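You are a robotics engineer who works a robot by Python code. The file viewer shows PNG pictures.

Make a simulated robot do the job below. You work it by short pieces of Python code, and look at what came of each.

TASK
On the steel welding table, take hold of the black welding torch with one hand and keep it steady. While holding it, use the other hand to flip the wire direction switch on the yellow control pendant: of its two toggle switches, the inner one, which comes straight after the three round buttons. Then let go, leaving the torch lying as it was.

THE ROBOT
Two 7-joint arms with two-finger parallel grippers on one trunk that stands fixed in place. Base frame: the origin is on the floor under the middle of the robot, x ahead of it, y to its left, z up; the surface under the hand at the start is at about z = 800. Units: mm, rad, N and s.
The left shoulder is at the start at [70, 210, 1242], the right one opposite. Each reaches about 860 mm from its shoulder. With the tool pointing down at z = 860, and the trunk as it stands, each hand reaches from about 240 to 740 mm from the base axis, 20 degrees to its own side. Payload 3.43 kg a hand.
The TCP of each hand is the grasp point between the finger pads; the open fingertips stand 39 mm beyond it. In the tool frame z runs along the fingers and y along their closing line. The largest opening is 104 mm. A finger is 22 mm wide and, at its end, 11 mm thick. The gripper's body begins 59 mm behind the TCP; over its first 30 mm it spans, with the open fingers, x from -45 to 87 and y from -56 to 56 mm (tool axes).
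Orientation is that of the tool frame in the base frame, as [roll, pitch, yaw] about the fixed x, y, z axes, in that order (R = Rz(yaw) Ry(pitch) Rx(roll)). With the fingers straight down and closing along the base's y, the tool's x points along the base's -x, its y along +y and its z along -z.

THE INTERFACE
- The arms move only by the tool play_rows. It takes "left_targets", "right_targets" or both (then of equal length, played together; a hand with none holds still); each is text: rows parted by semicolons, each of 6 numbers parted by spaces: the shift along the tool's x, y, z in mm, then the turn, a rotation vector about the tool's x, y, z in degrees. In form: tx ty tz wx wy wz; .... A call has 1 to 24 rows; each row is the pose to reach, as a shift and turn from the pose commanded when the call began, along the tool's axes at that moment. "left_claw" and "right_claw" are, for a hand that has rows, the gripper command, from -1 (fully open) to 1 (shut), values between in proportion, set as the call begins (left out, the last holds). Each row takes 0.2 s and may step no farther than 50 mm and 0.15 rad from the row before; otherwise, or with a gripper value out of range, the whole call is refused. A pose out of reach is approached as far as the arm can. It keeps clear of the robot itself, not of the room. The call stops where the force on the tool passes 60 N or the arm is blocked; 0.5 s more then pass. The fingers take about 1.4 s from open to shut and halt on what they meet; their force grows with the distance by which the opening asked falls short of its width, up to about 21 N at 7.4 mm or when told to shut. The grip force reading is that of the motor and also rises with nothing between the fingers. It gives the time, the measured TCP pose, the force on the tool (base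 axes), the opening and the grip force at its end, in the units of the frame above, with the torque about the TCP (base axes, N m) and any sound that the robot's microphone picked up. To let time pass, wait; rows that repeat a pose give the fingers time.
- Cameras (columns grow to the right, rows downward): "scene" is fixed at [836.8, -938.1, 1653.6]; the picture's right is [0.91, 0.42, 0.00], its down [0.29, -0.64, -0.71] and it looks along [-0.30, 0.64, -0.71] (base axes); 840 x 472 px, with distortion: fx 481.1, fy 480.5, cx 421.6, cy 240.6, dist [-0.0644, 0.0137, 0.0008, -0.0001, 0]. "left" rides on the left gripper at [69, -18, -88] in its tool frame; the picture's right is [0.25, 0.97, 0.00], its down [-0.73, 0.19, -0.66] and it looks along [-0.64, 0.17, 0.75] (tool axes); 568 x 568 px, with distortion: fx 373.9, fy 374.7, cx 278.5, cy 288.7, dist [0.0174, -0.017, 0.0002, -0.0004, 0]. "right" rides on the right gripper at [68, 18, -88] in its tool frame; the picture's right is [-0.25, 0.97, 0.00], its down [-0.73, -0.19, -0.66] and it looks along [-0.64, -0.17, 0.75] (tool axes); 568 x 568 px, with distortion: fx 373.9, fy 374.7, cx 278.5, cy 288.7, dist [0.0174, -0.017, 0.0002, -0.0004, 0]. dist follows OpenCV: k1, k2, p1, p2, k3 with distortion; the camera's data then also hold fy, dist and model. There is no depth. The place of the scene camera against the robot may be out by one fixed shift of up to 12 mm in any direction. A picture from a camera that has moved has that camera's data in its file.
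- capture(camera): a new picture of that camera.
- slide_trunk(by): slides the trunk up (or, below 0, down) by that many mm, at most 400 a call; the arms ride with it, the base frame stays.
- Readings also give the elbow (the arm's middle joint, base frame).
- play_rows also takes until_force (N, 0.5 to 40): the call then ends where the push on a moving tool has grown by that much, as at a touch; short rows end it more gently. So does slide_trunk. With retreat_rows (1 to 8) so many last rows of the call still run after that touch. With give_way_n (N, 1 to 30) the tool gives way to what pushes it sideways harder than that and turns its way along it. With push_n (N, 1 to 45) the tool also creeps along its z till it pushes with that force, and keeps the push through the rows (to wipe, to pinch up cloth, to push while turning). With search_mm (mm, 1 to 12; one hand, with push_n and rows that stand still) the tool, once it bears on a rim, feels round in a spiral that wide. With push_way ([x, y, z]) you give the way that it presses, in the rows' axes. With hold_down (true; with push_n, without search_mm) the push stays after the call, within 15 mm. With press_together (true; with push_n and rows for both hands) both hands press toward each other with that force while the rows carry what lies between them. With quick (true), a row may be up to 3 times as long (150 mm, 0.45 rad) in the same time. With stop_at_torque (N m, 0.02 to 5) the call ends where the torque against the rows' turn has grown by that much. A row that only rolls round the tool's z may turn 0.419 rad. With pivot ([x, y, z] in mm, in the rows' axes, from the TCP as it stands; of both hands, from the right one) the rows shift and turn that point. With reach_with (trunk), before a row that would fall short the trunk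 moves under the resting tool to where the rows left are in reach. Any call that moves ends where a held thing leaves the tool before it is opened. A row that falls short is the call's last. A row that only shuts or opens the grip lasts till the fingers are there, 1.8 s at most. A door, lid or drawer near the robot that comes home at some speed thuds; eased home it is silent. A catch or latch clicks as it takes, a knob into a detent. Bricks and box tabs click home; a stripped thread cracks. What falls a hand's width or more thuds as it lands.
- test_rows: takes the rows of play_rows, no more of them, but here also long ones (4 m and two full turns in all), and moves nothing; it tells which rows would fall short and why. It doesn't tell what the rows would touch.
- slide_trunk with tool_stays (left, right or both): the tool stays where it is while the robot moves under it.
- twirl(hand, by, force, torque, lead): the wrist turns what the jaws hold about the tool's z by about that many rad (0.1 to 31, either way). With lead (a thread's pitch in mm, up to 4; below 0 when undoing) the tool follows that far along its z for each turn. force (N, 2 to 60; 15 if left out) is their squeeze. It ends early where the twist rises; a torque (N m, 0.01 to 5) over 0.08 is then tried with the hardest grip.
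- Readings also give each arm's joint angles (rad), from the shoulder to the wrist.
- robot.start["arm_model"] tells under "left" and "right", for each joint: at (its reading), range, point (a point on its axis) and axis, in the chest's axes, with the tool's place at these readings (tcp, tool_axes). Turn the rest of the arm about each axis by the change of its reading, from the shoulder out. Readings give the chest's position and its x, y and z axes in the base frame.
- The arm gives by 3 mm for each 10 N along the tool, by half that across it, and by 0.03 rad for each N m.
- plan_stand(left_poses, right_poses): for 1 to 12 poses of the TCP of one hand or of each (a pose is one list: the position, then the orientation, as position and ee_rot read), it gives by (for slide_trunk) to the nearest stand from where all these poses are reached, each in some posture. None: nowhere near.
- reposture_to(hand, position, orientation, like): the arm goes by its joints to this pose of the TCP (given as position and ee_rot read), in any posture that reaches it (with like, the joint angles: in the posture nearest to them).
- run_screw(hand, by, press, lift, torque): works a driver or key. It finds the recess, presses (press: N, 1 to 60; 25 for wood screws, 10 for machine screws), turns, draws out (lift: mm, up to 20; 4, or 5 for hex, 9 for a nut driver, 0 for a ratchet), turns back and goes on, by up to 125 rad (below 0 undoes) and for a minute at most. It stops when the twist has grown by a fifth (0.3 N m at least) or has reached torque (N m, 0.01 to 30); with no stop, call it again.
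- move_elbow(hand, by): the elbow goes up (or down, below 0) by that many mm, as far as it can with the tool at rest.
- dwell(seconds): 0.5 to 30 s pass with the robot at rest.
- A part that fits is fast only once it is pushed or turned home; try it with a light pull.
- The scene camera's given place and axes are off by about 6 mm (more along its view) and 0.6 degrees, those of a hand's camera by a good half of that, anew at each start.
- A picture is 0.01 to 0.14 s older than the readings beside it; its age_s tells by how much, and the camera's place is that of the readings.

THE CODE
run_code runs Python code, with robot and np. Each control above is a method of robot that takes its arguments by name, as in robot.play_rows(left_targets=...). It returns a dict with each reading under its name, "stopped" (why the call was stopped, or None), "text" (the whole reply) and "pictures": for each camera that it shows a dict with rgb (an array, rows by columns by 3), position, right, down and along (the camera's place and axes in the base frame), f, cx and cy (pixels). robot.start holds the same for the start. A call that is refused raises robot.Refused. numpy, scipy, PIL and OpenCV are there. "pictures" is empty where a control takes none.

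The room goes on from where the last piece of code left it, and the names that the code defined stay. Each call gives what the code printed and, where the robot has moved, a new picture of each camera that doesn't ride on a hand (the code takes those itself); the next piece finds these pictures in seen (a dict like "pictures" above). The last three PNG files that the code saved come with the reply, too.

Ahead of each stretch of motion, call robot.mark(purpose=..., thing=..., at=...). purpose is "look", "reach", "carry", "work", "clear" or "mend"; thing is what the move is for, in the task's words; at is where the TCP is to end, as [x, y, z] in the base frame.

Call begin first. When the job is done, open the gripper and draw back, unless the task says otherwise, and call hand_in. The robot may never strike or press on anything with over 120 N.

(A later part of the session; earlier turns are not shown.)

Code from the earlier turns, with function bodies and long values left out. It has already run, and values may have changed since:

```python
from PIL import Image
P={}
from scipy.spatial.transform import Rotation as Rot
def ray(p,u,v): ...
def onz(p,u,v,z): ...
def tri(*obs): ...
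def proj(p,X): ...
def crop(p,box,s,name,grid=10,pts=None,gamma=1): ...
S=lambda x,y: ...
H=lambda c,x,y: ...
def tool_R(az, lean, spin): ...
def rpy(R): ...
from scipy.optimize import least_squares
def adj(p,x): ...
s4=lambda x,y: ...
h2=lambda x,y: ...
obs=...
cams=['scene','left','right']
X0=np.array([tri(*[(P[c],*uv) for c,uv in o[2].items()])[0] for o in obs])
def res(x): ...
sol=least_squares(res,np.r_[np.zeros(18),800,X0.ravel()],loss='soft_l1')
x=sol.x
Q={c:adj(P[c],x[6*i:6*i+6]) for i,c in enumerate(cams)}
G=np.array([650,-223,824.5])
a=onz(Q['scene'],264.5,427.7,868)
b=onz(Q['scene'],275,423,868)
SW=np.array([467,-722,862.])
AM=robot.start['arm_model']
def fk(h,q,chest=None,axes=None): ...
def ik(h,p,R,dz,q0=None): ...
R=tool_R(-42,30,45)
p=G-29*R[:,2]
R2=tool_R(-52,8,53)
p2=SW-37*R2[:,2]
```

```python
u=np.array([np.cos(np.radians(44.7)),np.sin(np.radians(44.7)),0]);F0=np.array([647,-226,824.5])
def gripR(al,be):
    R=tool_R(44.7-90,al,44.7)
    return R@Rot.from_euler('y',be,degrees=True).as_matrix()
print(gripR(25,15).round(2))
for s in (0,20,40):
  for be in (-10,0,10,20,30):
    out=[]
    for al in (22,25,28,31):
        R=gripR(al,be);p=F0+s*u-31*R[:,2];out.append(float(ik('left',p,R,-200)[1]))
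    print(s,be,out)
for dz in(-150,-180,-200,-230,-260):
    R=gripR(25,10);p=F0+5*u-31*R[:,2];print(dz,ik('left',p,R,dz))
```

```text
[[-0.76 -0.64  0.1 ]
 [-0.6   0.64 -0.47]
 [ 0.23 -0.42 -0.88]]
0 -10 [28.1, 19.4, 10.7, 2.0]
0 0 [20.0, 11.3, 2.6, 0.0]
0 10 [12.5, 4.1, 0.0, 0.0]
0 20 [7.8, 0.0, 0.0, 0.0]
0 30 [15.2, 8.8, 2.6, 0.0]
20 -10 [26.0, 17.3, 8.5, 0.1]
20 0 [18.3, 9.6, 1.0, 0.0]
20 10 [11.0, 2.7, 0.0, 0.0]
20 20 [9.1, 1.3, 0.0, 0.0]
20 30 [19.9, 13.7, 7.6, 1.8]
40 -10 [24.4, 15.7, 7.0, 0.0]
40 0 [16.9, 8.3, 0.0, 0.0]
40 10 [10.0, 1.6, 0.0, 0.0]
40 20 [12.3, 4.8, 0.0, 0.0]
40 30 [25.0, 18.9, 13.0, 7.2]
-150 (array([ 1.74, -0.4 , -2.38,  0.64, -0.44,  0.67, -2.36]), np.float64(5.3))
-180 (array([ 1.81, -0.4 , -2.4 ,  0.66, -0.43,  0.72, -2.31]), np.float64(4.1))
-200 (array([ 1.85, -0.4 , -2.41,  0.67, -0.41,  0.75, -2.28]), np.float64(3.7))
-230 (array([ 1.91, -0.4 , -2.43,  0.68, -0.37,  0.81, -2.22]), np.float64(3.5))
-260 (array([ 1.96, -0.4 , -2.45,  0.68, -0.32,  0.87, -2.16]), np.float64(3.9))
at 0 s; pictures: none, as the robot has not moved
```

```python
RL=gripR(28.5,12); GL=F0+8*u; pL=GL-32*RL[:,2]; preL=pL-70*RL[:,2]
robot.mark(purpose='reach',thing='black welding torch',at=[522,-26,1025])
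r=robot.slide_trunk(by=-200);print(r['text'])
last=r
def pose(h,r=None):
    r=r or last
    return np.array(r[h+'_position'],float),Rot.from_euler('xyz',r[h+'_ee_rot']).as_matrix()
def rows(h,poses,start=None):
    p0,R0=start or pose(h)
    return '; '.join(' '.join('%.2f'%v for v in np.r_[R0.T@(p-p0),np.degrees(Rot.from_matrix(R0.T@R).as_rotvec())]) for p,R in poses)
def path(h,p1,R1,n,via=None,ease=True,start=None):
    p0,R0=start or pose(h);w=Rot.from_matrix(R0.T@R1).as_rotvec();out=[]
    c=(p0+p1)/2 if via is None else np.array(via,float)
    for i in range(1,n+1):
        t=i/n
        if ease:t=.5*t+.5*(3*t*t-2*t**3)
        out.append(((1-t)**2*p0+2*t*(1-t)*c+t*t*p1,R0@Rot.from_rotvec(w*t).as_matrix()))
    return out
claw=lambda w:1-2*w/104
RR=tool_R(-52,6,55);preR=SW-(39+55)*RR[:,2]
print(preL,preR)
lt=rows('left',path('left',preL,RL,12));rt=rows('right',path('right',preR,RR,12))
print(robot.test_rows(left_targets=lt,right_targets=rt)['text'])
P2={c:robot.capture(camera=c)['pictures'][c] for c in('left','right')}
for c in P2: Image.fromarray(P2[c]['rgb']).resize((1136,1136),Image.LANCZOS).save(c[0]+'.png')
```

```text
clock: 3.1
left_position: [522.5, -25.3, 1025.9]
left_ee_rot: [3.141, -0.001, -3.141]
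left_force: [0.2, -0.2, 0.5]
left_wrist_torque: [-0.01, -0.01, 0.0]
left_opening: 104.0
left_grip_force: 0.0
left_joint angles: [2.543, -0.18, -2.487, 1.377, -0.546, 1.121, -3.002]
left_elbow: [286.8, 129.7, 1314.0]
right_position: [361.6, -499.4, 985.8]
right_ee_rot: [3.14, -0.002, 3.141]
right_force: [-0.4, 0.2, 0.2]
right_wrist_torque: [0.0, 0.01, -0.01]
right_opening: 104.1
right_grip_force: 0.1
right_joint angles: [-0.072, 2.342, -0.044, 1.824, -1.201, 0.703, 1.972]
right_elbow: [120.1, -465.2, 1286.2]
trunk travel left (down, up): [-537.0, 403.0]
chest position: [2.6, -2.5, 1043.0]
chest axes: [[1.0, 0.0, -0.003], [0.0, 1.0, 0.0022], [0.003, -0.0022, 1.0]]
[ 634.27406137 -171.6171865   912.18051072] [ 460.9507101  -714.25726201  955.48505816]
every row is in reach
at 3 s; pictures: scene, l.png, r.png
```

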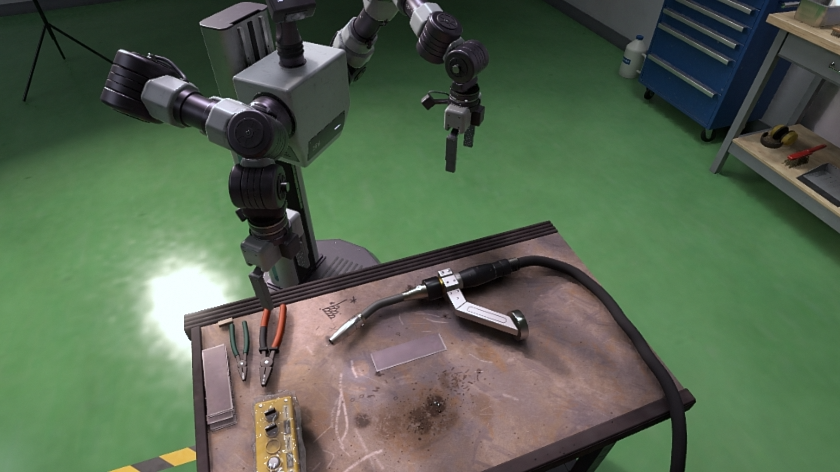

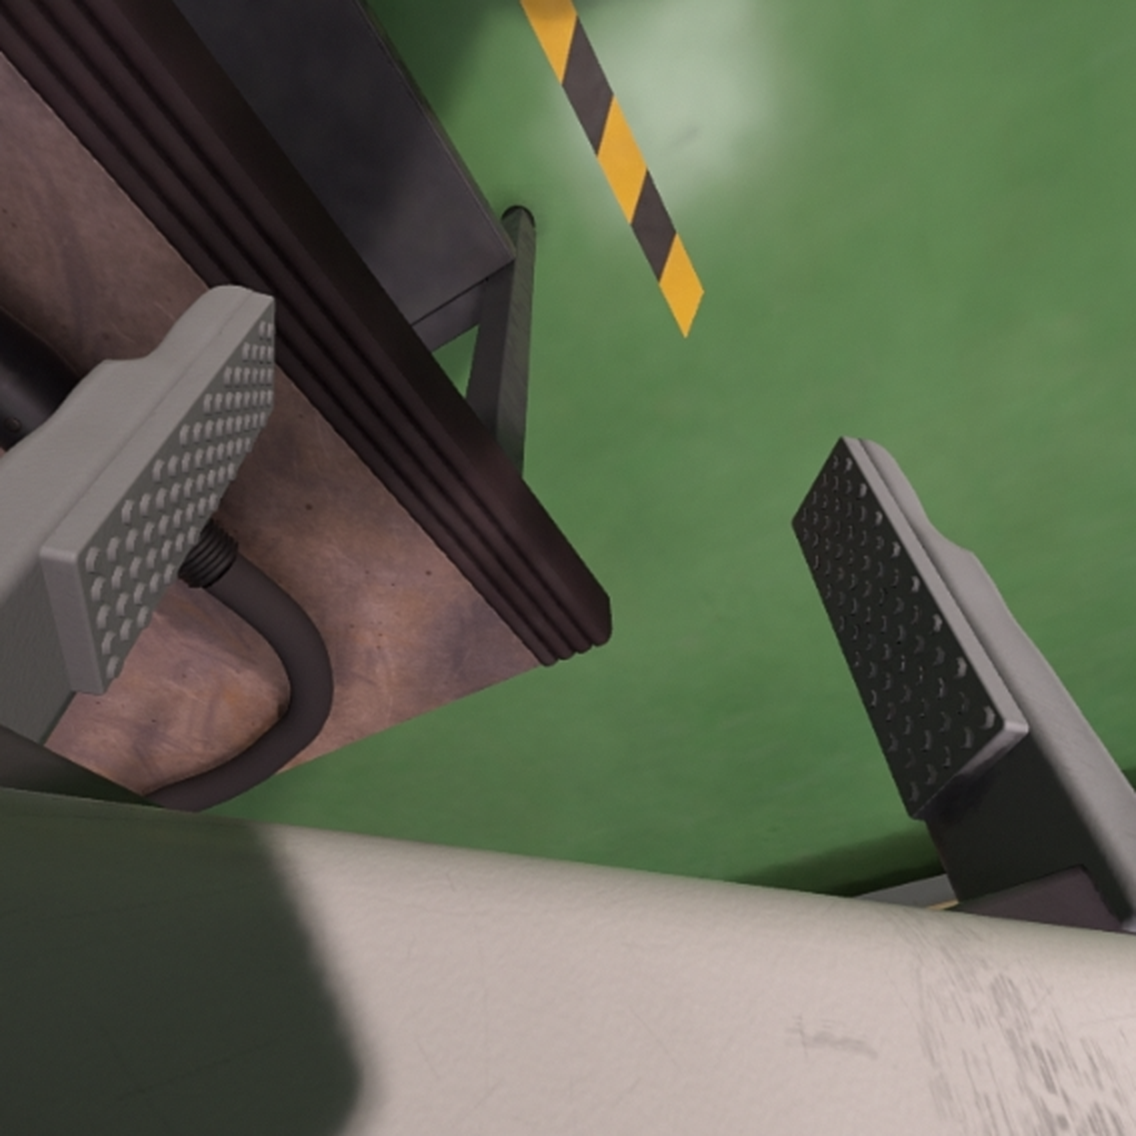

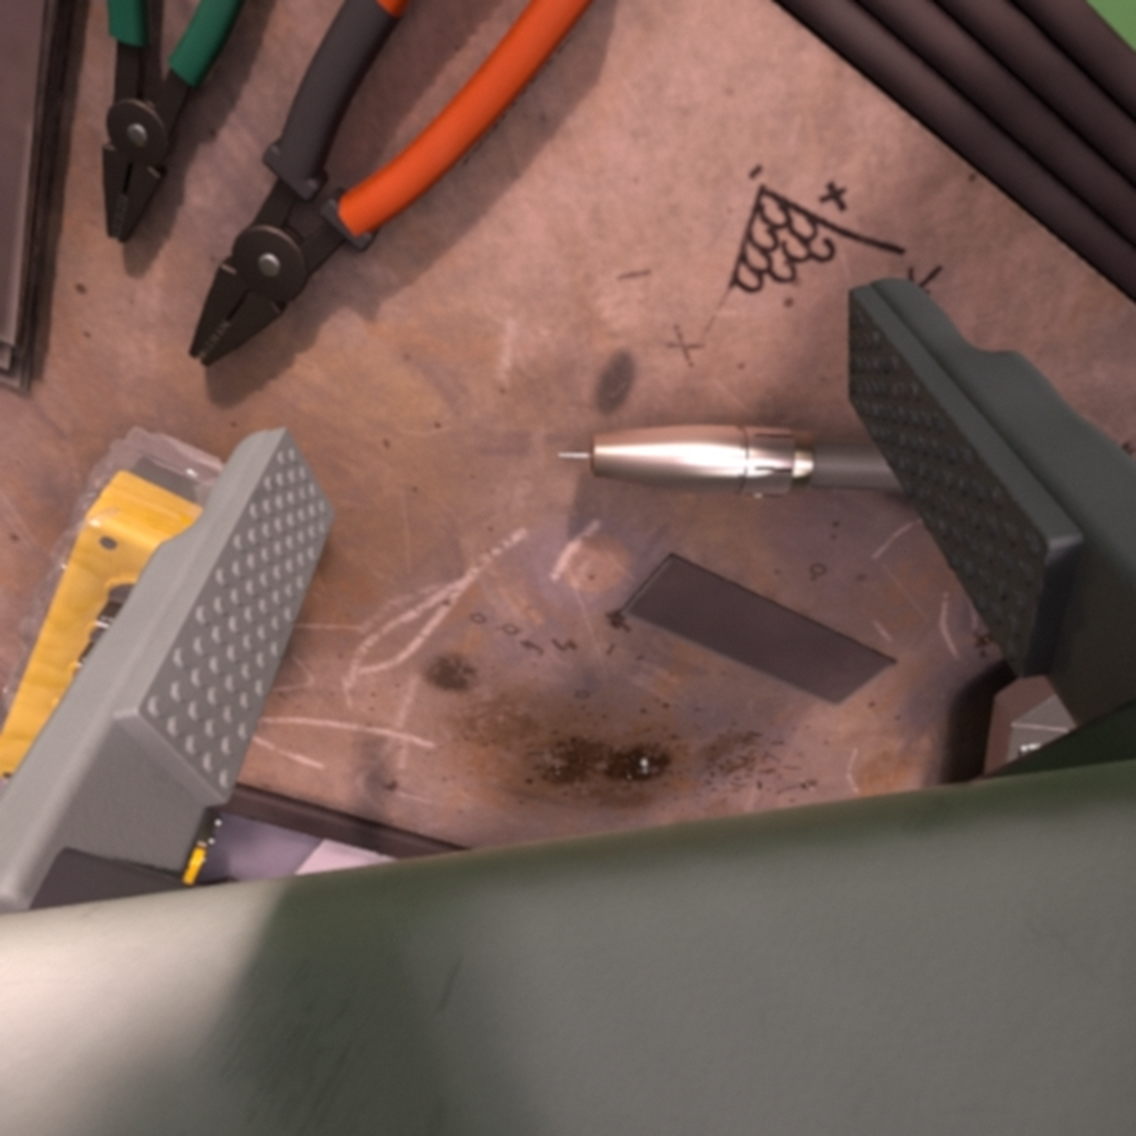

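```python
pl=path('left',preL,RL,12)
t=robot.test_rows(left_targets=rows('left',pl+path('left',pL,RL,4,start=(preL,RL))))['text'];print(t)
if 'every row is in reach' in t:
    robot.mark(purpose='reach',thing='black welding torch',at=list(map(float,pL)))
    last=robot.play_rows(left_targets=lt,right_targets=rt,left_claw=claw(56),right_claw=claw(20));print(last['text'])
    P3={c:robot.capture(camera=c)['pictures'][c] for c in('left','right','scene')}
    for c in ('left','right'): Image.fromarray(P3[c]['rgb']).resize((1136,1136),Image.LANCZOS).save(c[0]+'.png')
```

```text
every row is in reach
clock: 6.7
left_position: [633.1, -170.0, 913.0]
left_ee_rot: [-2.639, -0.186, -2.463]
left_force: [0.9, -0.5, 0.5]
left_wrist_torque: [-0.02, 0.03, -0.01]
left_opening: 55.7
left_grip_force: 0.0
left_joint angles: [2.005, -0.183, -2.185, 0.998, -0.525, 0.62, -2.368]
left_elbow: [388.6, 117.1, 1171.1]
right_position: [460.6, -713.5, 956.2]
right_ee_rot: [-3.036, -0.031, -2.188]
right_force: [0.2, -0.8, 0.0]
right_wrist_torque: [0.04, -0.01, 0.0]
right_opening: 20.4
right_grip_force: 0.1
right_joint angles: [-0.812, 2.377, -0.342, 0.733, -0.613, 1.19, 0.78]
right_elbow: [271.4, -460.9, 1194.6]
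left joints allow a turn about the tool's z of: [0.873, -6.283]
right joints allow a turn about the tool's z of: [2.618, -5.061]
trunk travel left (down, up): [-537.0, 403.0]
chest position: [5.0, -3.5, 1042.0]
chest axes: [[1.0, 0.0, -0.0041], [0.0, 1.0, 0.0028], [0.0041, -0.0028, 1.0]]
at 7 s; pictures: scene, l.png, r.png
```

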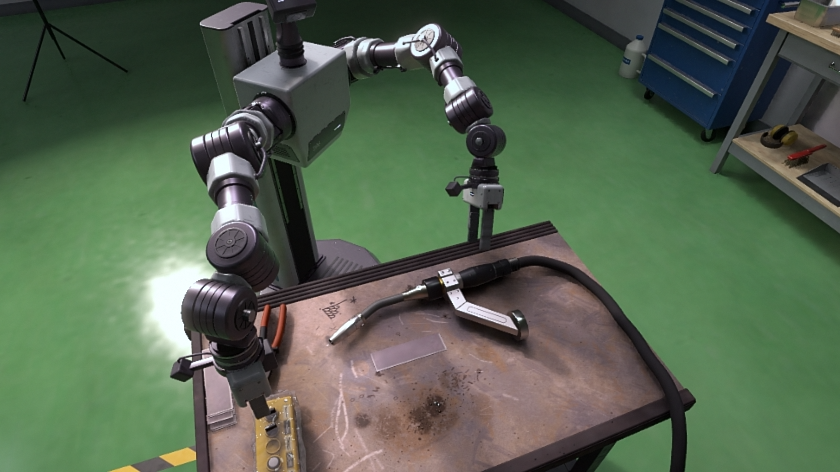

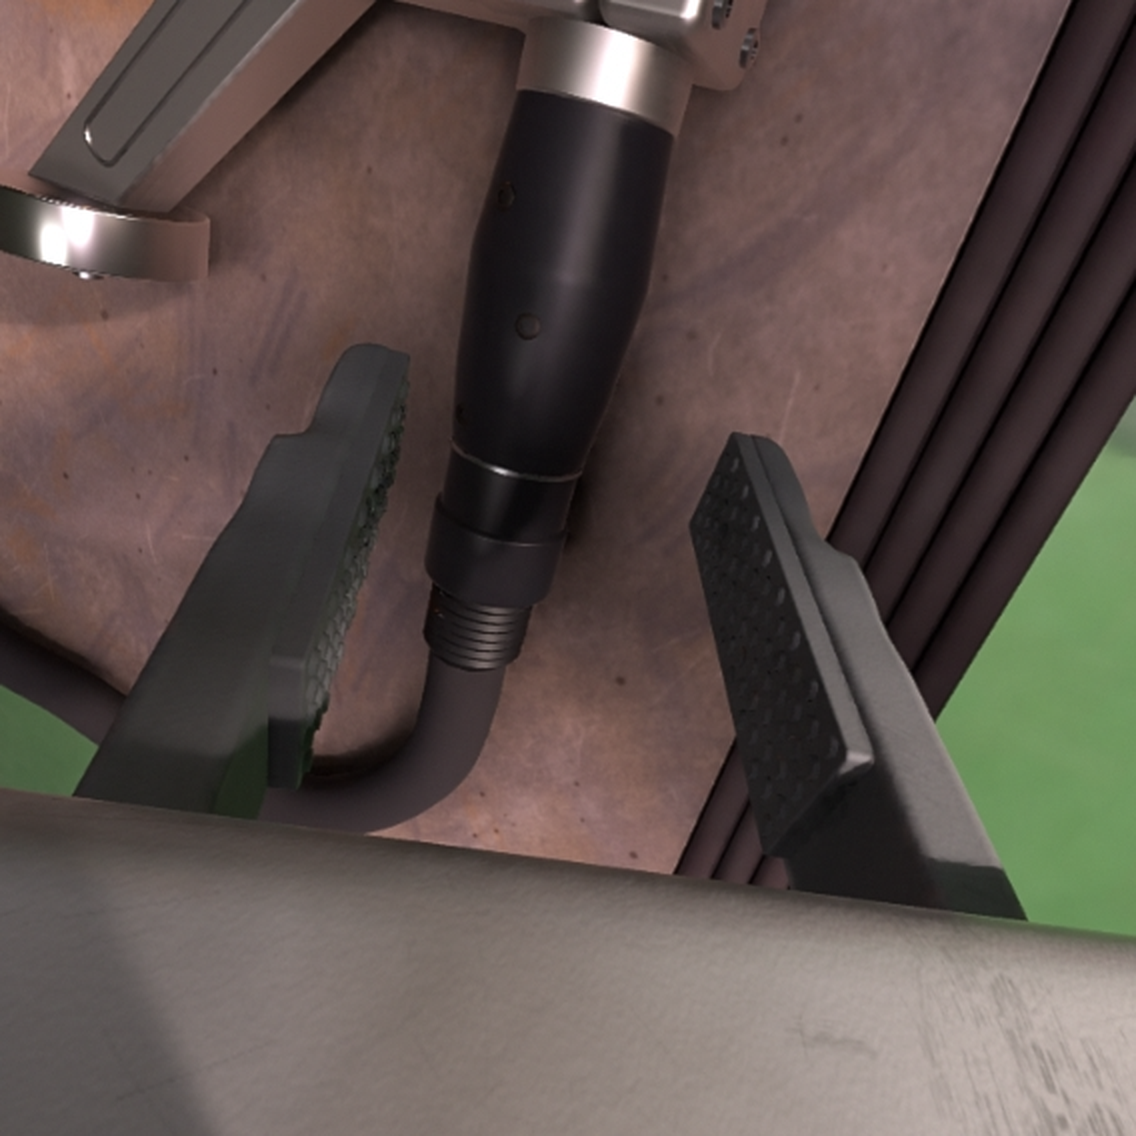

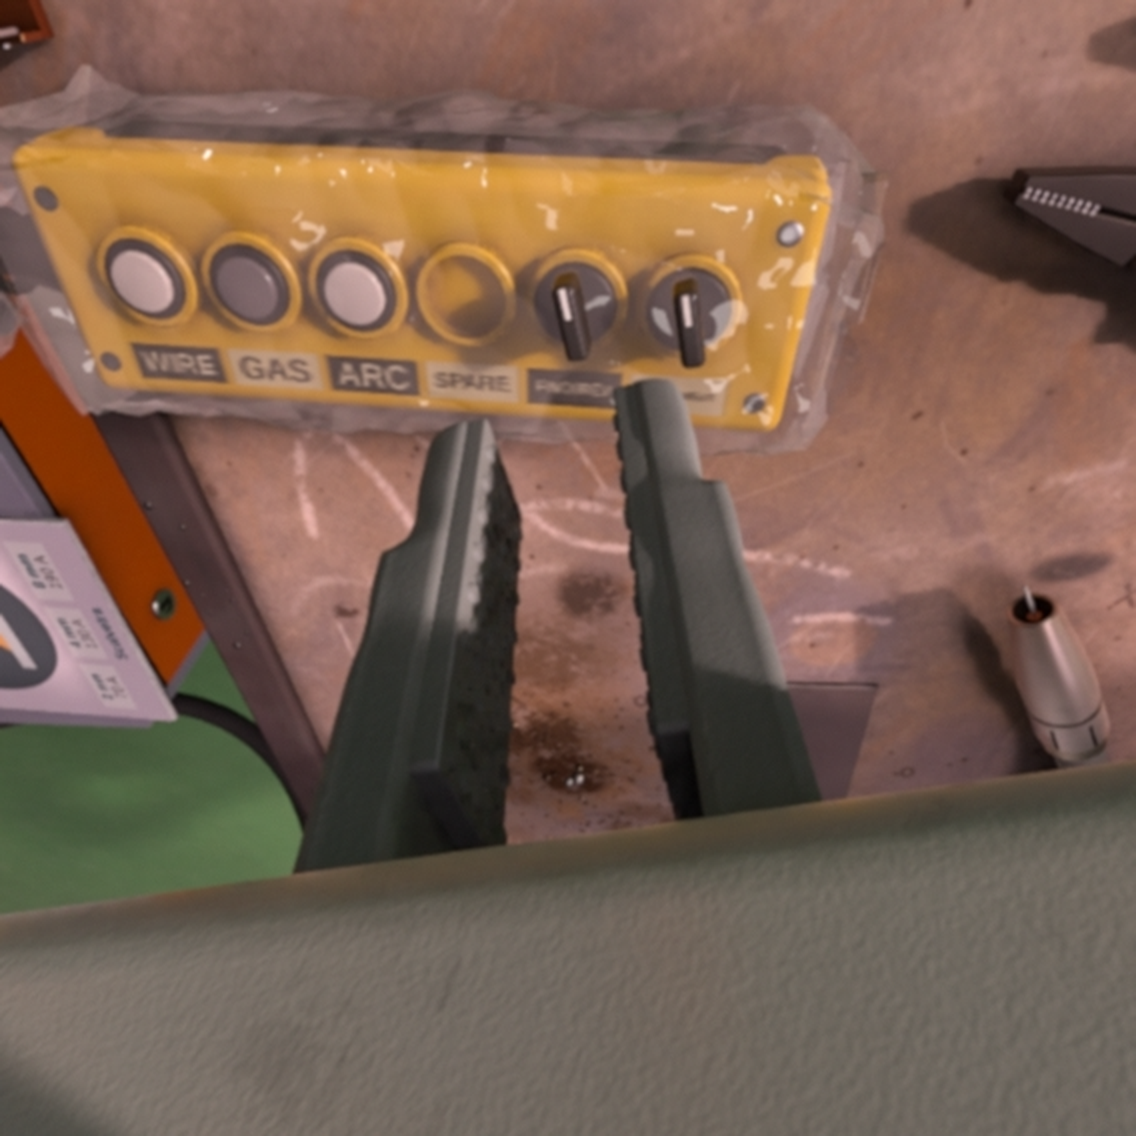

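```python
def avg(c,n=6):
    ps=[robot.capture(camera=c)['pictures'][c] for _ in range(n)]
    p=dict(ps[-1]);p['rgb']=np.mean([q['rgb'] for q in ps],0).round().astype(np.uint8);return p
P3['right']=avg('right');P3['left']=avg('left',3)
crop(P3['right'],(245,100,425,225),8,'r.png',gamma=.75)
crop(P3['left'],(190,0,420,360),4,'l.png',gamma=.55,pts=proj(P3['left'],[F0+s*u for s in(-32,0,8,55,115)]))
```

```text
at 7 s; pictures: r.png, l.png
```

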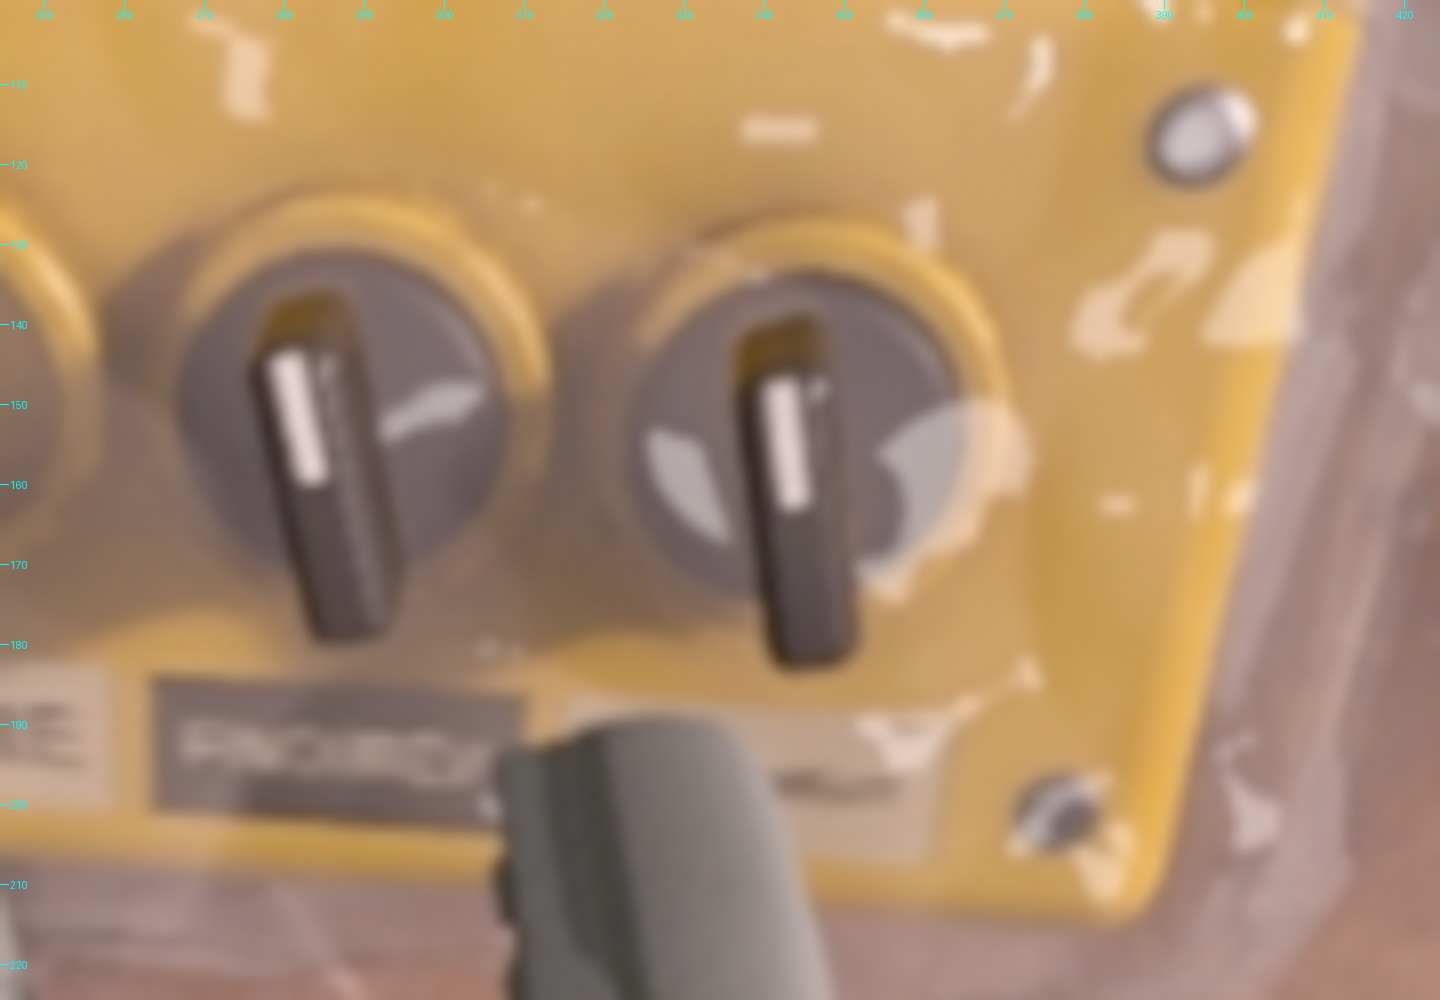

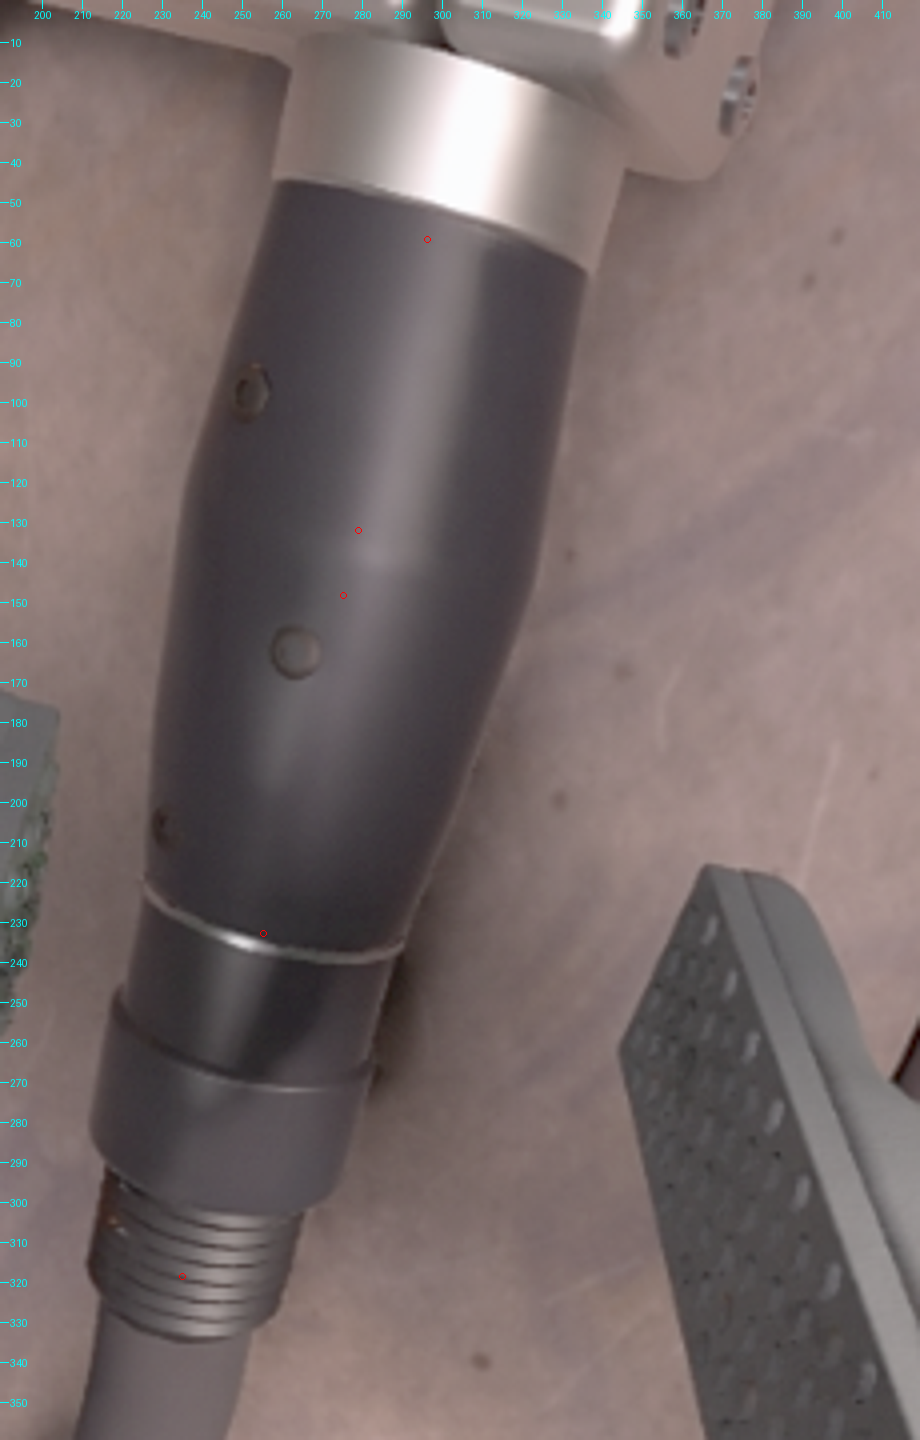

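```python
st=robot.start
views={'s':('scene',P['scene'],None),'l0':('left',P['left'],pose('left',st)),'r0':('right',P['right'],pose('right',st)),
'l1':('left',P2['left'],pose('left',r)),'r1':('right',P2['right'],pose('right',r)),
'l2':('left',P3['left'],pose('left')),'r2':('right',P3['right'],pose('right'))}
def camfix(c,p,ps,x):
    i=cams.index(c);xx=x[6*i:6*i+6]
    if ps is None:return adj(p,xx)
    return adj(p,np.r_[ps[1]@xx[:3],ps[1]@xx[3:]])
ren={'scene':'s','left':'l0','right':'r0'}
O={o[0]:[o[1],{ren[c]:uv for c,uv in o[2].items()}] for o in obs}
O['pl1'][1]['r1']=h2(268,264);O['pl2'][1]['r1']=h2(137,134)
O['pa'][1]['r1']=h2(672,554);O['pb'][1]['r1']=h2(897,660);O['pc'][1]['r1']=h2(838,704);O['pd'][1]['r1']=h2(623,612)
O['pa'][1]['r2']=h2(878,683);O['ring2'][1]['r2']=h2(907,772);O['ring2'][1]['r1']=h2(818,570);O['ring'][1]['r1']=h2(582,694)
O['sc1'][1]['r2']=(394.5,116.5);O['sc2'][1]['r2']=(377,201);O['sc1'][1]['r1']=h2(108,542)
O['sc3']=[None,{'r0':(81,265.5),'r2':h2(46,198)}]
O['d1']=[0,{'r0':h2(442,271),'r1':h2(386,442),'r2':h2(917,414)}]
O['d2']=[0,{'r0':h2(473,259),'r1':h2(437,425),'r2':h2(963,452)}]
O['corner'][1]['l1']=h2(545,666)
O['hs']=[None,{'s':(476.8,267.2),'l0':(98,128.3),'l2':(263.5,162.5),'l1':h2(15,426)}]
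O['d3']=[0,{'l0':(188.8,171.2),'l1':h2(308,507),'l2':(309.7,339.8)}]
O['d4']=[0,{'l0':h2(463,400),'l1':h2(429,573),'l2':h2(634,855)}]
O['d5']=[0,{'l0':(133.5,118),'l2':(329.5,199.5)}]
O['cs']=[None,{'l0':(77.8,57.7),'l2':(373.7,23.5)}]
names=list(O)
X0=np.array([tri(*[(views[v][1],*uv) for v,uv in O[n][1].items()])[0] for n in names])
def res2(x):
    rr=[];Q={v:camfix(*views[v],x) for v in views}
    zt=x[18];X=x[19:].reshape(-1,3)
    rr+=list(x[0:3]/7)+list(x[3:6]/.45)
    for i in(1,2): rr+=list(x[6*i:6*i+3]/2)+list(x[6*i+3:6*i+6]/.3)
    rr.append((zt-800)/6)
    for n,Xi in zip(names,X):
        for v,uv in O[n][1].items(): rr+=list((proj(Q[v],Xi)[0]-uv)/1.)
        if O[n][0] is not None: rr.append((Xi[2]-zt-O[n][0])/1)
    return np.array(rr)
sol=least_squares(res2,np.r_[np.zeros(18),797,X0.ravel()],loss='soft_l1');xc=sol.x
print(xc[:18].reshape(3,6).round(2),xc[18],sol.cost)
V={v:camfix(*views[v],xc) for v in views}
for n,Xi in zip(names,xc[19:].reshape(-1,3)): print(n,Xi.round(1),{v:float(np.linalg.norm(proj(V[v],Xi)[0]-uv).round(1)) for v,uv in O[n][1].items()})
for v,w in(('l0',104),('l2',55.7),('r0',104),('r2',20.4)):
    p,R=views[v][2]
    pts=[p+R@np.array([a,b*w/2,39]) for b in(-1,1) for a in(11,-11)]
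    print(v,((proj(V[v],pts)+.5)*2).round().tolist(),((proj(views[v][1],pts)+.5)*2).round().tolist())
```

```text
[[-1.2   5.51 -3.6   0.54 -0.26 -0.03]
 [-0.15 -0.19  1.19 -0.07  0.09  0.15]
 [ 0.75 -0.75 -2.32 -0.13 -0.24  0.03]] 798.9302104710509 12.85231211363475
star [ 422.1 -383.3  799.2] {'s': 1.2, 'r0': 0.3}
pl1 [ 351.5 -600.   815. ] {'s': 0.2, 'r0': 0.3, 'r1': 0.1}
pl2 [ 307.  -621.8  810.2] {'s': 0.4, 'r0': 0.4, 'r1': 0.2}
pa [ 523.8 -487.9  800.2] {'s': 0.7, 'r0': 0.4, 'r1': 0.5, 'r2': 1.1}
pb [ 629.3 -381.9  800.4] {'s': 1.2, 'r0': 1.1, 'r1': 0.8}
pc [ 658.6 -412.5  800.6] {'s': 0.5, 'r0': 0.5, 'r1': 0.3}
pd [ 555.  -517.2  800.8] {'s': 0.5, 'r0': 1.1, 'r1': 0.5}
blot [ 576.5 -618.5  798.8] {'s': 0.9, 'r0': 0.6}
ring [ 614.1 -553.2  799. ] {'s': 0.2, 'r0': 0.3, 'r1': 0.2}
ring2 [ 553.1 -420.6  799.2] {'s': 0.7, 'r0': 0.8, 'r2': 0.3, 'r1': 0.3}
sc1 [ 419.4 -691.8  853.7] {'s': 0.4, 'r0': 0.4, 'r2': 0.0, 'r1': 0.2}
sc2 [ 453.3 -664.1  853.9] {'s': 0.3, 'r0': 0.3, 'r2': 0.1}
corner [786.8  35.6 798.7] {'s': 0.8, 'l0': 0.4, 'l1': 0.4}
spot [ 625.  -336.5  799.1] {'s': 0.7, 'l0': 0.3, 'r0': 0.7}
c1 [ 585.5 -263.9  852. ] {'s': 0.5, 'l0': 0.2}
c2 [ 597.  -252.7  851.9] {'s': 0.1, 'l0': 0.1}
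c3 [ 606.6 -285.6  851.7] {'s': 0.1, 'l0': 0.1}
c4 [ 618.3 -274.8  851.9] {'s': 0.1, 'l0': 0.1}
h [ 639.4 -306.2  837.5] {'s': 0.2, 'l0': 0.1}
knee [ 660.6 -306.8  837.3] {'s': 0.5, 'l0': 0.2}
farcorner [1141.  -321.7  805.6] {'s': 0.1, 'l0': 0.1}
sc3 [ 537.2 -835.7  853.3] {'r0': 0.1, 'r2': 0.0}
d1 [ 433.7 -595.2  798.9] {'r0': 0.7, 'r1': 0.4, 'r2': 0.2}
d2 [ 431.3 -571.7  799.5] {'r0': 1.3, 'r1': 0.2, 'r2': 0.6}
hs [ 651.9 -214.   846.3] {'s': 0.9, 'l0': 0.1, 'l2': 0.5, 'l1': 1.1}
d3 [ 700.9 -109.4  799.2] {'l0': 0.5, 'l1': 0.3, 'l2': 0.4}
d4 [729.6 -43.7 799.2] {'l0': 0.6, 'l1': 0.2, 'l2': 0.4}
d5 [ 646.9 -185.9  799. ] {'l0': 0.2, 'l2': 0.1}
cs [ 590.  -244.6  812.7] {'l0': 0.1, 'l2': 0.1}
l0 [[272.0, 297.0], [272.0, 411.0], [834.0, 432.0], [783.0, 522.0]] [[273.0, 292.0], [272.0, 407.0], [831.0, 429.0], [781.0, 519.0]]
l2 [[422.0, 340.0], [406.0, 446.0], [719.0, 412.0], [677.0, 505.0]] [[422.0, 336.0], [406.0, 442.0], [717.0, 409.0], [675.0, 502.0]]
r0 [[293.0, 422.0], [343.0, 511.0], [840.0, 286.0], [841.0, 398.0]] [[287.0, 428.0], [337.0, 517.0], [842.0, 291.0], [843.0, 405.0]]
r2 [[494.0, 385.0], [527.0, 481.0], [601.0, 359.0], [625.0, 460.0]] [[490.0, 391.0], [524.0, 488.0], [599.0, 365.0], [623.0, 467.0]]
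at 7 s; pictures: none, as the robot has not moved
```

```python
def tipx(v,uv,x):
    p,R=views[v][2];o,d=ray(V[v],*uv);o=R.T@(o-p);d=R.T@d;return (o+d*(x-o[0])/d[0]).round(1)
for v,l in{'l0':[((274,297),11),((274,405),-11),((843,437),11),((792,522),-11)],'l2':[((409,357),11),((735,432),11),((690,523),-11)],
 'r0':[((287,429),11),((335,515),-11),((850,292),11),((849,397),-11)],'r2':[((488,419),11),((521,515),-11),((615,389),11)]}.items():
    print(v,[tipx(v,h2(*a),b).tolist() for a,b in l])
for n,a,b,c in [('front',(459,279.7),(72,90.3),(297,57)),('fat',(473.5,276),(93,114.5),(279,134)),('rear',(517,263.5),(158,191),(235.5,319))]:
    print(n,tri((V['s'],*a),(V['l0'],*b),(V['l2'],*c)))
print('hs',xc[19:].reshape(-1,3)[names.index('hs')])
print('mark inner',tri((V['r2'],282,151.6),(V['r0'],120.5,207.3),(V['s'],266.6,426.8)))
print('mark outer',tri((V['r2'],342.8,154.8),(V['r0'],130,190),(V['s'],266,411.4)))
for z in(866,868,870):
    a=onz(V['r2'],280.2,142.5,z);b=onz(V['r2'],288,179.5,z);print(z,a.round(1),b.round(1),((a+b)/2).round(1),np.linalg.norm(a-b),np.degrees(np.arctan2(*(b-a)[1::-1])))
    a=onz(V['r2'],341.8,145.5,z);b=onz(V['r2'],345.5,183,z);print('  ',((a+b)/2).round(1),np.degrees(np.arctan2(*(b-a)[1::-1])))
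for z in(856,858,860,862):
    print(z,[onz(V['r2'],*uv,z).round(1) for uv in[(287.5,153),(267,152),(307.5,154),(282,136)]])
```

```text
l0 [[11.0, -51.7, 39.0], [-11.0, -52.2, 41.4], [11.0, 53.5, 37.8], [-11.0, 54.2, 39.8]]
l2 [[11.0, -29.0, 31.6], [11.0, 29.8, 32.5], [-11.0, 29.8, 33.6]]
r0 [[11.0, -52.6, 36.6], [-11.0, -53.5, 37.9], [11.0, 52.7, 35.7], [-11.0, 53.3, 38.8]]
r2 [[11.0, -10.5, 26.7], [-11.0, -11.1, 27.8], [11.0, 12.0, 26.5]]
front (array([ 622.4, -248.5,  826.9]), [0.6, 0.3, 0.4])
fat (array([ 646.3, -225.4,  826.8]), [1.7, 1.9, 0.2])
rear (array([ 726.8, -145.7,  827. ]), [0.4, 0.6, 0.9])
hs [ 651.85863604 -213.95356425  846.2873225 ]
mark inner (array([ 461.8, -723.7,  870.9]), [0.3, 0.1, 0.3])
mark outer (array([ 444.2, -701.6,  870.7]), [0.3, 0.4, 0.5])
866 [ 461. -726.  866.] [ 472.4 -711.1  866. ] [ 466.7 -718.6  866. ] 18.808859265083026 52.487036176284924
   [ 448.2 -696.1  866. ] 51.98875251119495
868 [ 460.3 -726.3  868. ] [ 471.6 -711.6  868. ] [ 465.9 -719.   868. ] 18.599184878166103 52.48703617628488
   [ 447.7 -696.7  868. ] 51.98875251119504
870 [ 459.6 -726.6  870. ] [ 470.8 -712.1  870. ] [ 465.2 -719.4  870. ] 18.389510491249236 52.48703617628519
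   [ 447.1 -697.4  870. ] 51.9887525111949
856 [array([ 465.9, -718.3,  856. ]), array([ 472.7, -726.4,  856. ]), array([ 459.4, -710.4,  856. ]), array([ 461.4, -725.9,  856. ])]
858 [array([ 465.2, -718.7,  858. ]), array([ 471.9, -726.7,  858. ]), array([ 458.7, -710.9,  858. ]), array([ 460.7, -726.2,  858. ])]
860 [array([ 464.5, -719.1,  860. ]), array([ 471.1, -727. ,  860. ]), array([ 458.1, -711.3,  860. ]), array([ 460. , -726.5,  860. ])]
862 [array([ 463.8, -719.4,  862. ]), array([ 470.3, -727.3,  862. ]), array([ 457.5, -711.8,  862. ]), array([ 459.4, -726.8,  862. ])]
at 7 s; pictures: none, as the robot has not moved
```

```python
F0=np.array([645.6,-225.8,826.9]);GL=F0+3*u
for al,be in((28.5,12),(28.5,15),(27,15),(27,18),(26,18),(25,18),(30,15)):
    R=gripR(al,be);p=GL-22*R[:,2]
    print(al,be,ik('left',p-[3.5,-3,-2],R,-200)[1],robot.test_rows(left_targets=rows('left',path('left',p,R,5)))['text'])
```

```text
28.5 12 0.0 every row is in reach
28.5 15 0.0 every row is in reach
27 15 0.0 every row is in reach
27 18 0.0 every row is in reach
26 18 0.0 every row is in reach
25 18 0.0 every row is in reach
30 15 0.0 every row is in reach
at 7 s; pictures: scene
```

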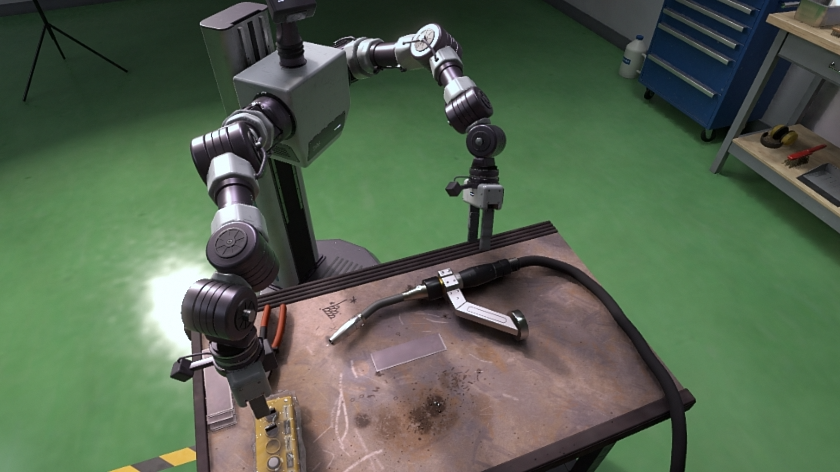

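```python
RG=gripR(26.5,15);zG=RG[:,2]
robot.mark(purpose='reach',thing='black welding torch',at=list(map(float,GL-22.5*zG)))
cmdL=(preL+[-.4,.4,0],RL)
tgt=(GL-44*zG,RG)
last=robot.play_rows(left_targets=rows('left',path('left',*tgt,4,start=cmdL),start=cmdL));cmdL=tgt
print(last['stopped'],RG.T@(pose('left')[0]-GL),last['left_force'])
e=RG.T@(pose('left')[0]-tgt[0])
if last['stopped'] is None and np.abs(e).max()<4:
    cmdL=(cmdL[0]+.5*RG@e,RG)
    tgt=(GL-26*zG,RG)
    last=robot.play_rows(left_targets=rows('left',path('left',*tgt,4,start=cmdL,ease=False),start=cmdL),until_force=4);cmdL=tgt
    print(last['text']);print(RG.T@(pose('left')[0]-GL))
pl_=robot.capture(camera='left')['pictures']['left']
crop(pl_,(0,0,568,568),2,'l.png',grid=50,gamma=.7,pts=proj(camfix('left',pl_,pose('left'),xc),[F0+s*u for s in(-32,0,55,115)]))
```

```text
None [  1.86809331   0.32082886 -44.43390472] [-0.4, -0.6, 0.5]
clock: 9.9
left_position: [644.1, -211.1, 849.8]
left_ee_rot: [-2.666, -0.227, -2.48]
left_force: [-0.8, -1.0, 0.4]
left_wrist_torque: [-0.01, -0.01, 0.0]
left_opening: 55.7
left_grip_force: 0.0
left_joint angles: [1.812, -0.363, -2.306, 0.648, -0.463, 0.768, -2.391]
left_elbow: [389.1, 60.5, 1100.0]
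right_position: [460.7, -713.7, 955.7]
right_ee_rot: [-3.038, -0.031, -2.188]
right_force: [-0.2, -0.1, -0.4]
right_wrist_torque: [-0.04, 0.02, 0.04]
right_opening: 20.4
right_grip_force: 0.0
right_joint angles: [-0.81, 2.379, -0.342, 0.735, -0.614, 1.19, 0.778]
right_elbow: [271.6, -460.3, 1196.5]
left joints allow a turn about the tool's z of: [0.873, -5.585]
trunk travel left (down, up): [-537.0, 403.0]
chest position: [5.3, -4.0, 1042.0]
chest axes: [[1.0, 0.0, -0.0044], [0.0, 1.0, 0.0032], [0.0044, -0.0032, 1.0]]
[  0.57282064   0.07725565 -26.37752245]
at 10 s; pictures: scene, l.png
```

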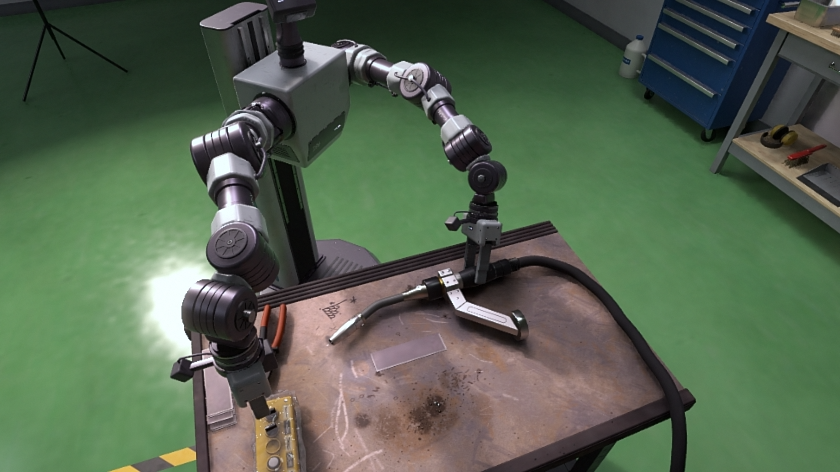

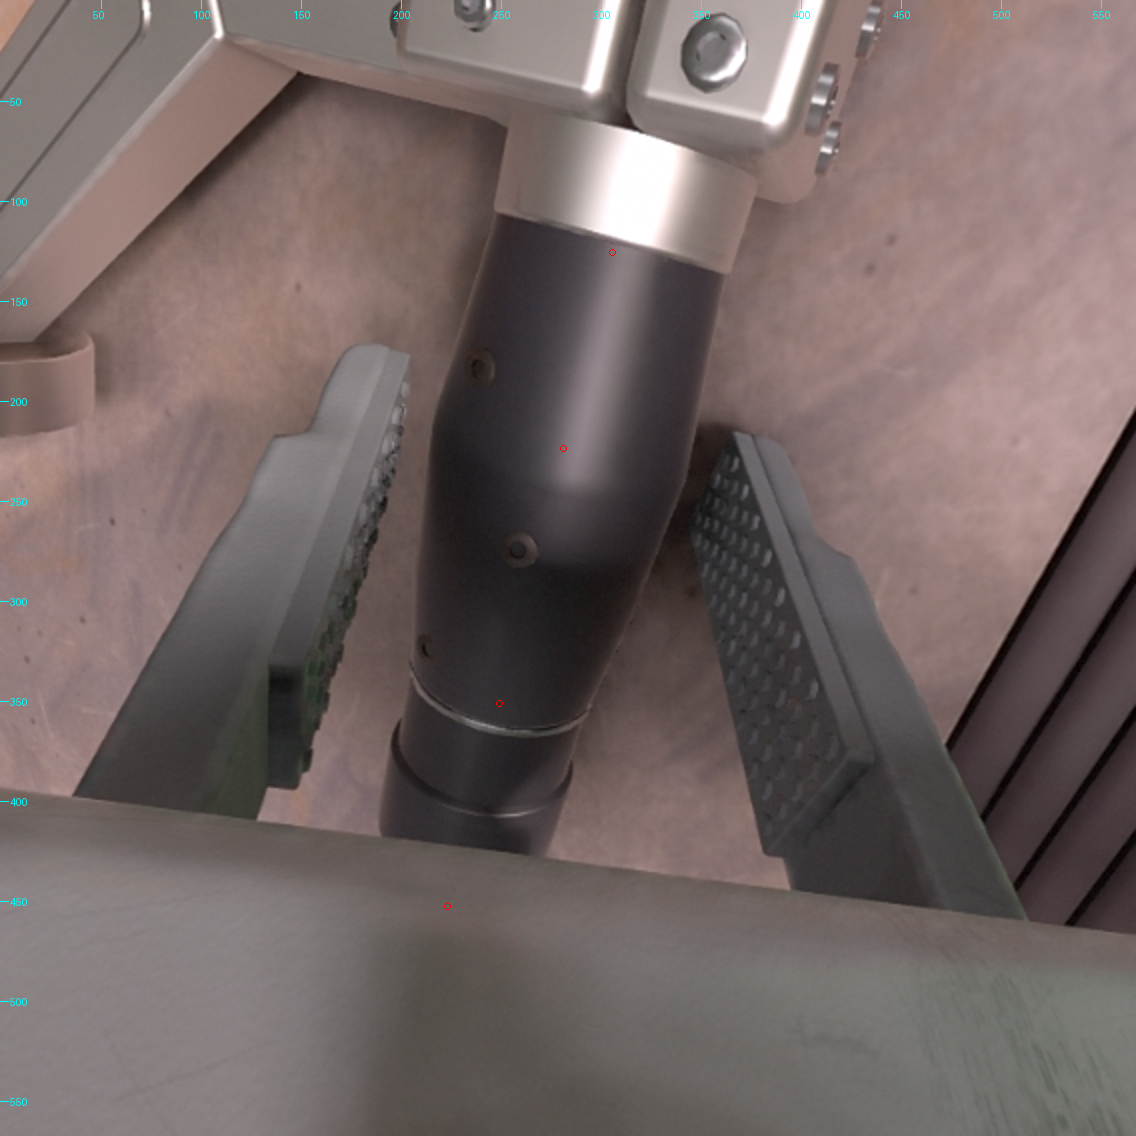

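```python
last=robot.play_rows(left_targets='0 0 1 0 0 0; 0 0 4 0 0 0; 0 0 4.3 0 0 0; 0 0 4.3 0 0 0',left_claw=1)
cmdL=(cmdL[0]+4.3*zG,RG)
print(last['text']);print(RG.T@(pose('left')[0]-GL))
pl2=robot.capture(camera='left')['pictures']['left']
crop(pl2,(0,0,568,568),2,'l.png',grid=50,gamma=.7,pts=proj(camfix('left',pl2,pose('left'),xc),[F0+s*u for s in(-32,0,55,115)]))
```

```text
clock: 10.8
left_position: [645.0, -211.2, 847.9]
left_ee_rot: [-2.662, -0.235, -2.481]
left_force: [-2.4, 4.7, 4.4]
left_wrist_torque: [-0.1, 0.01, 0.0]
left_opening: 44.1
left_grip_force: 20.7
left_joint angles: [1.799, -0.368, -2.311, 0.623, -0.454, 0.78, -2.389]
left_elbow: [389.3, 61.2, 1097.1]
right_position: [460.1, -713.0, 956.4]
right_ee_rot: [-3.036, -0.031, -2.188]
right_force: [-0.1, -0.6, -0.1]
right_wrist_torque: [0.02, -0.02, -0.01]
right_opening: 20.4
right_grip_force: 0.0
right_joint angles: [-0.815, 2.377, -0.342, 0.731, -0.613, 1.192, 0.78]
right_elbow: [270.5, -462.7, 1193.5]
left joints allow a turn about the tool's z of: [0.873, -5.585]
trunk travel left (down, up): [-537.0, 403.0]
chest position: [2.8, -2.6, 1043.1]
chest axes: [[1.0, 0.0004, -0.0033], [-0.0003, 1.0, 0.0023], [0.0033, -0.0023, 1.0]]
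[ -0.49856446   0.29487673 -24.57897442]
at 11 s; pictures: scene, l.png
```

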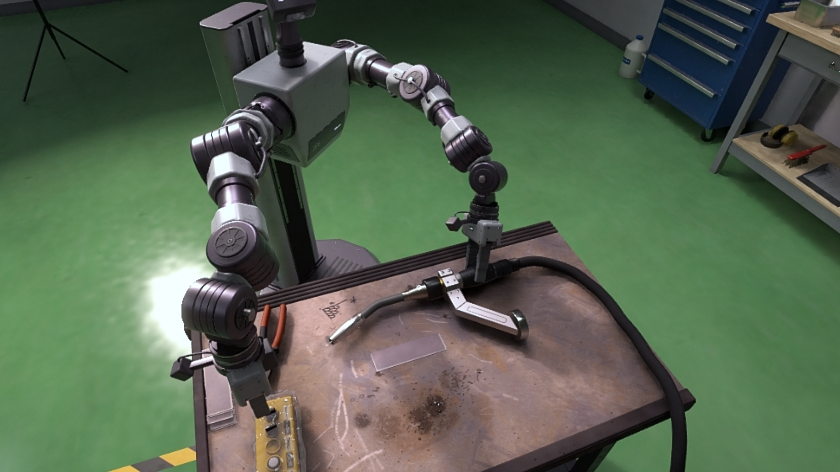

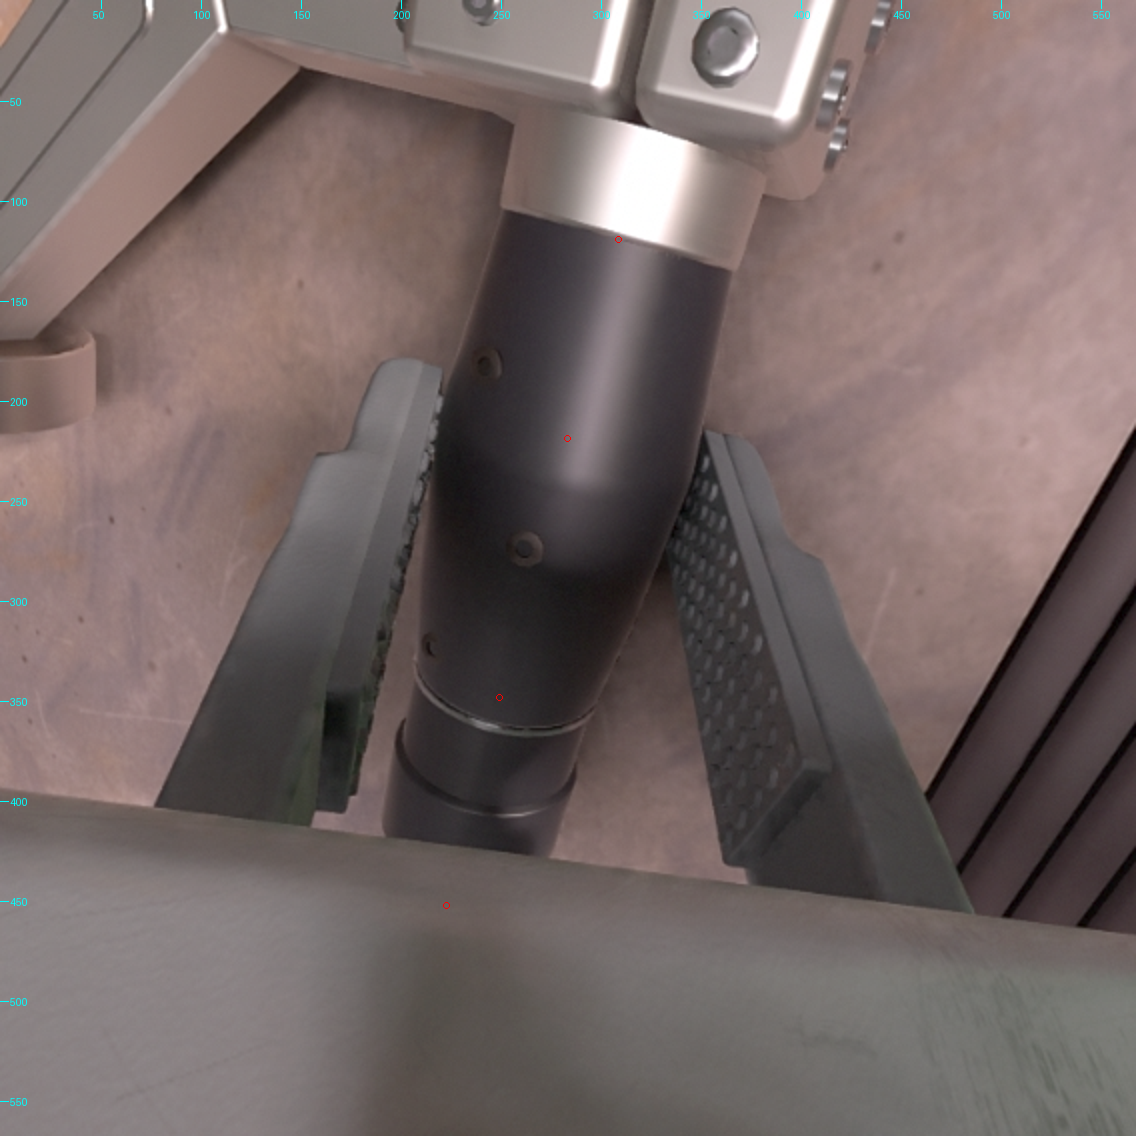

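```python
K=np.array([465.1,-719.2,862.5])
for lean in(0,1,2,3,4,6):
    R=tool_R(-50,lean,52.4);p=K-27*R[:,2]
    Rz=Rot.from_euler('z',-45,degrees=True).as_matrix()
    print(lean,robot.test_rows(right_targets=rows('right',path('right',p,R,4)+path('right',K-27*(Rz@R)[:,2],Rz@R,6,start=(p,R))))['text'])
```

```text
0 every row is in reach
1 every row is in reach
2 every row is in reach
3 every row is in reach
4 every row is in reach
6 every row is in reach
at 11 s; pictures: scene
```

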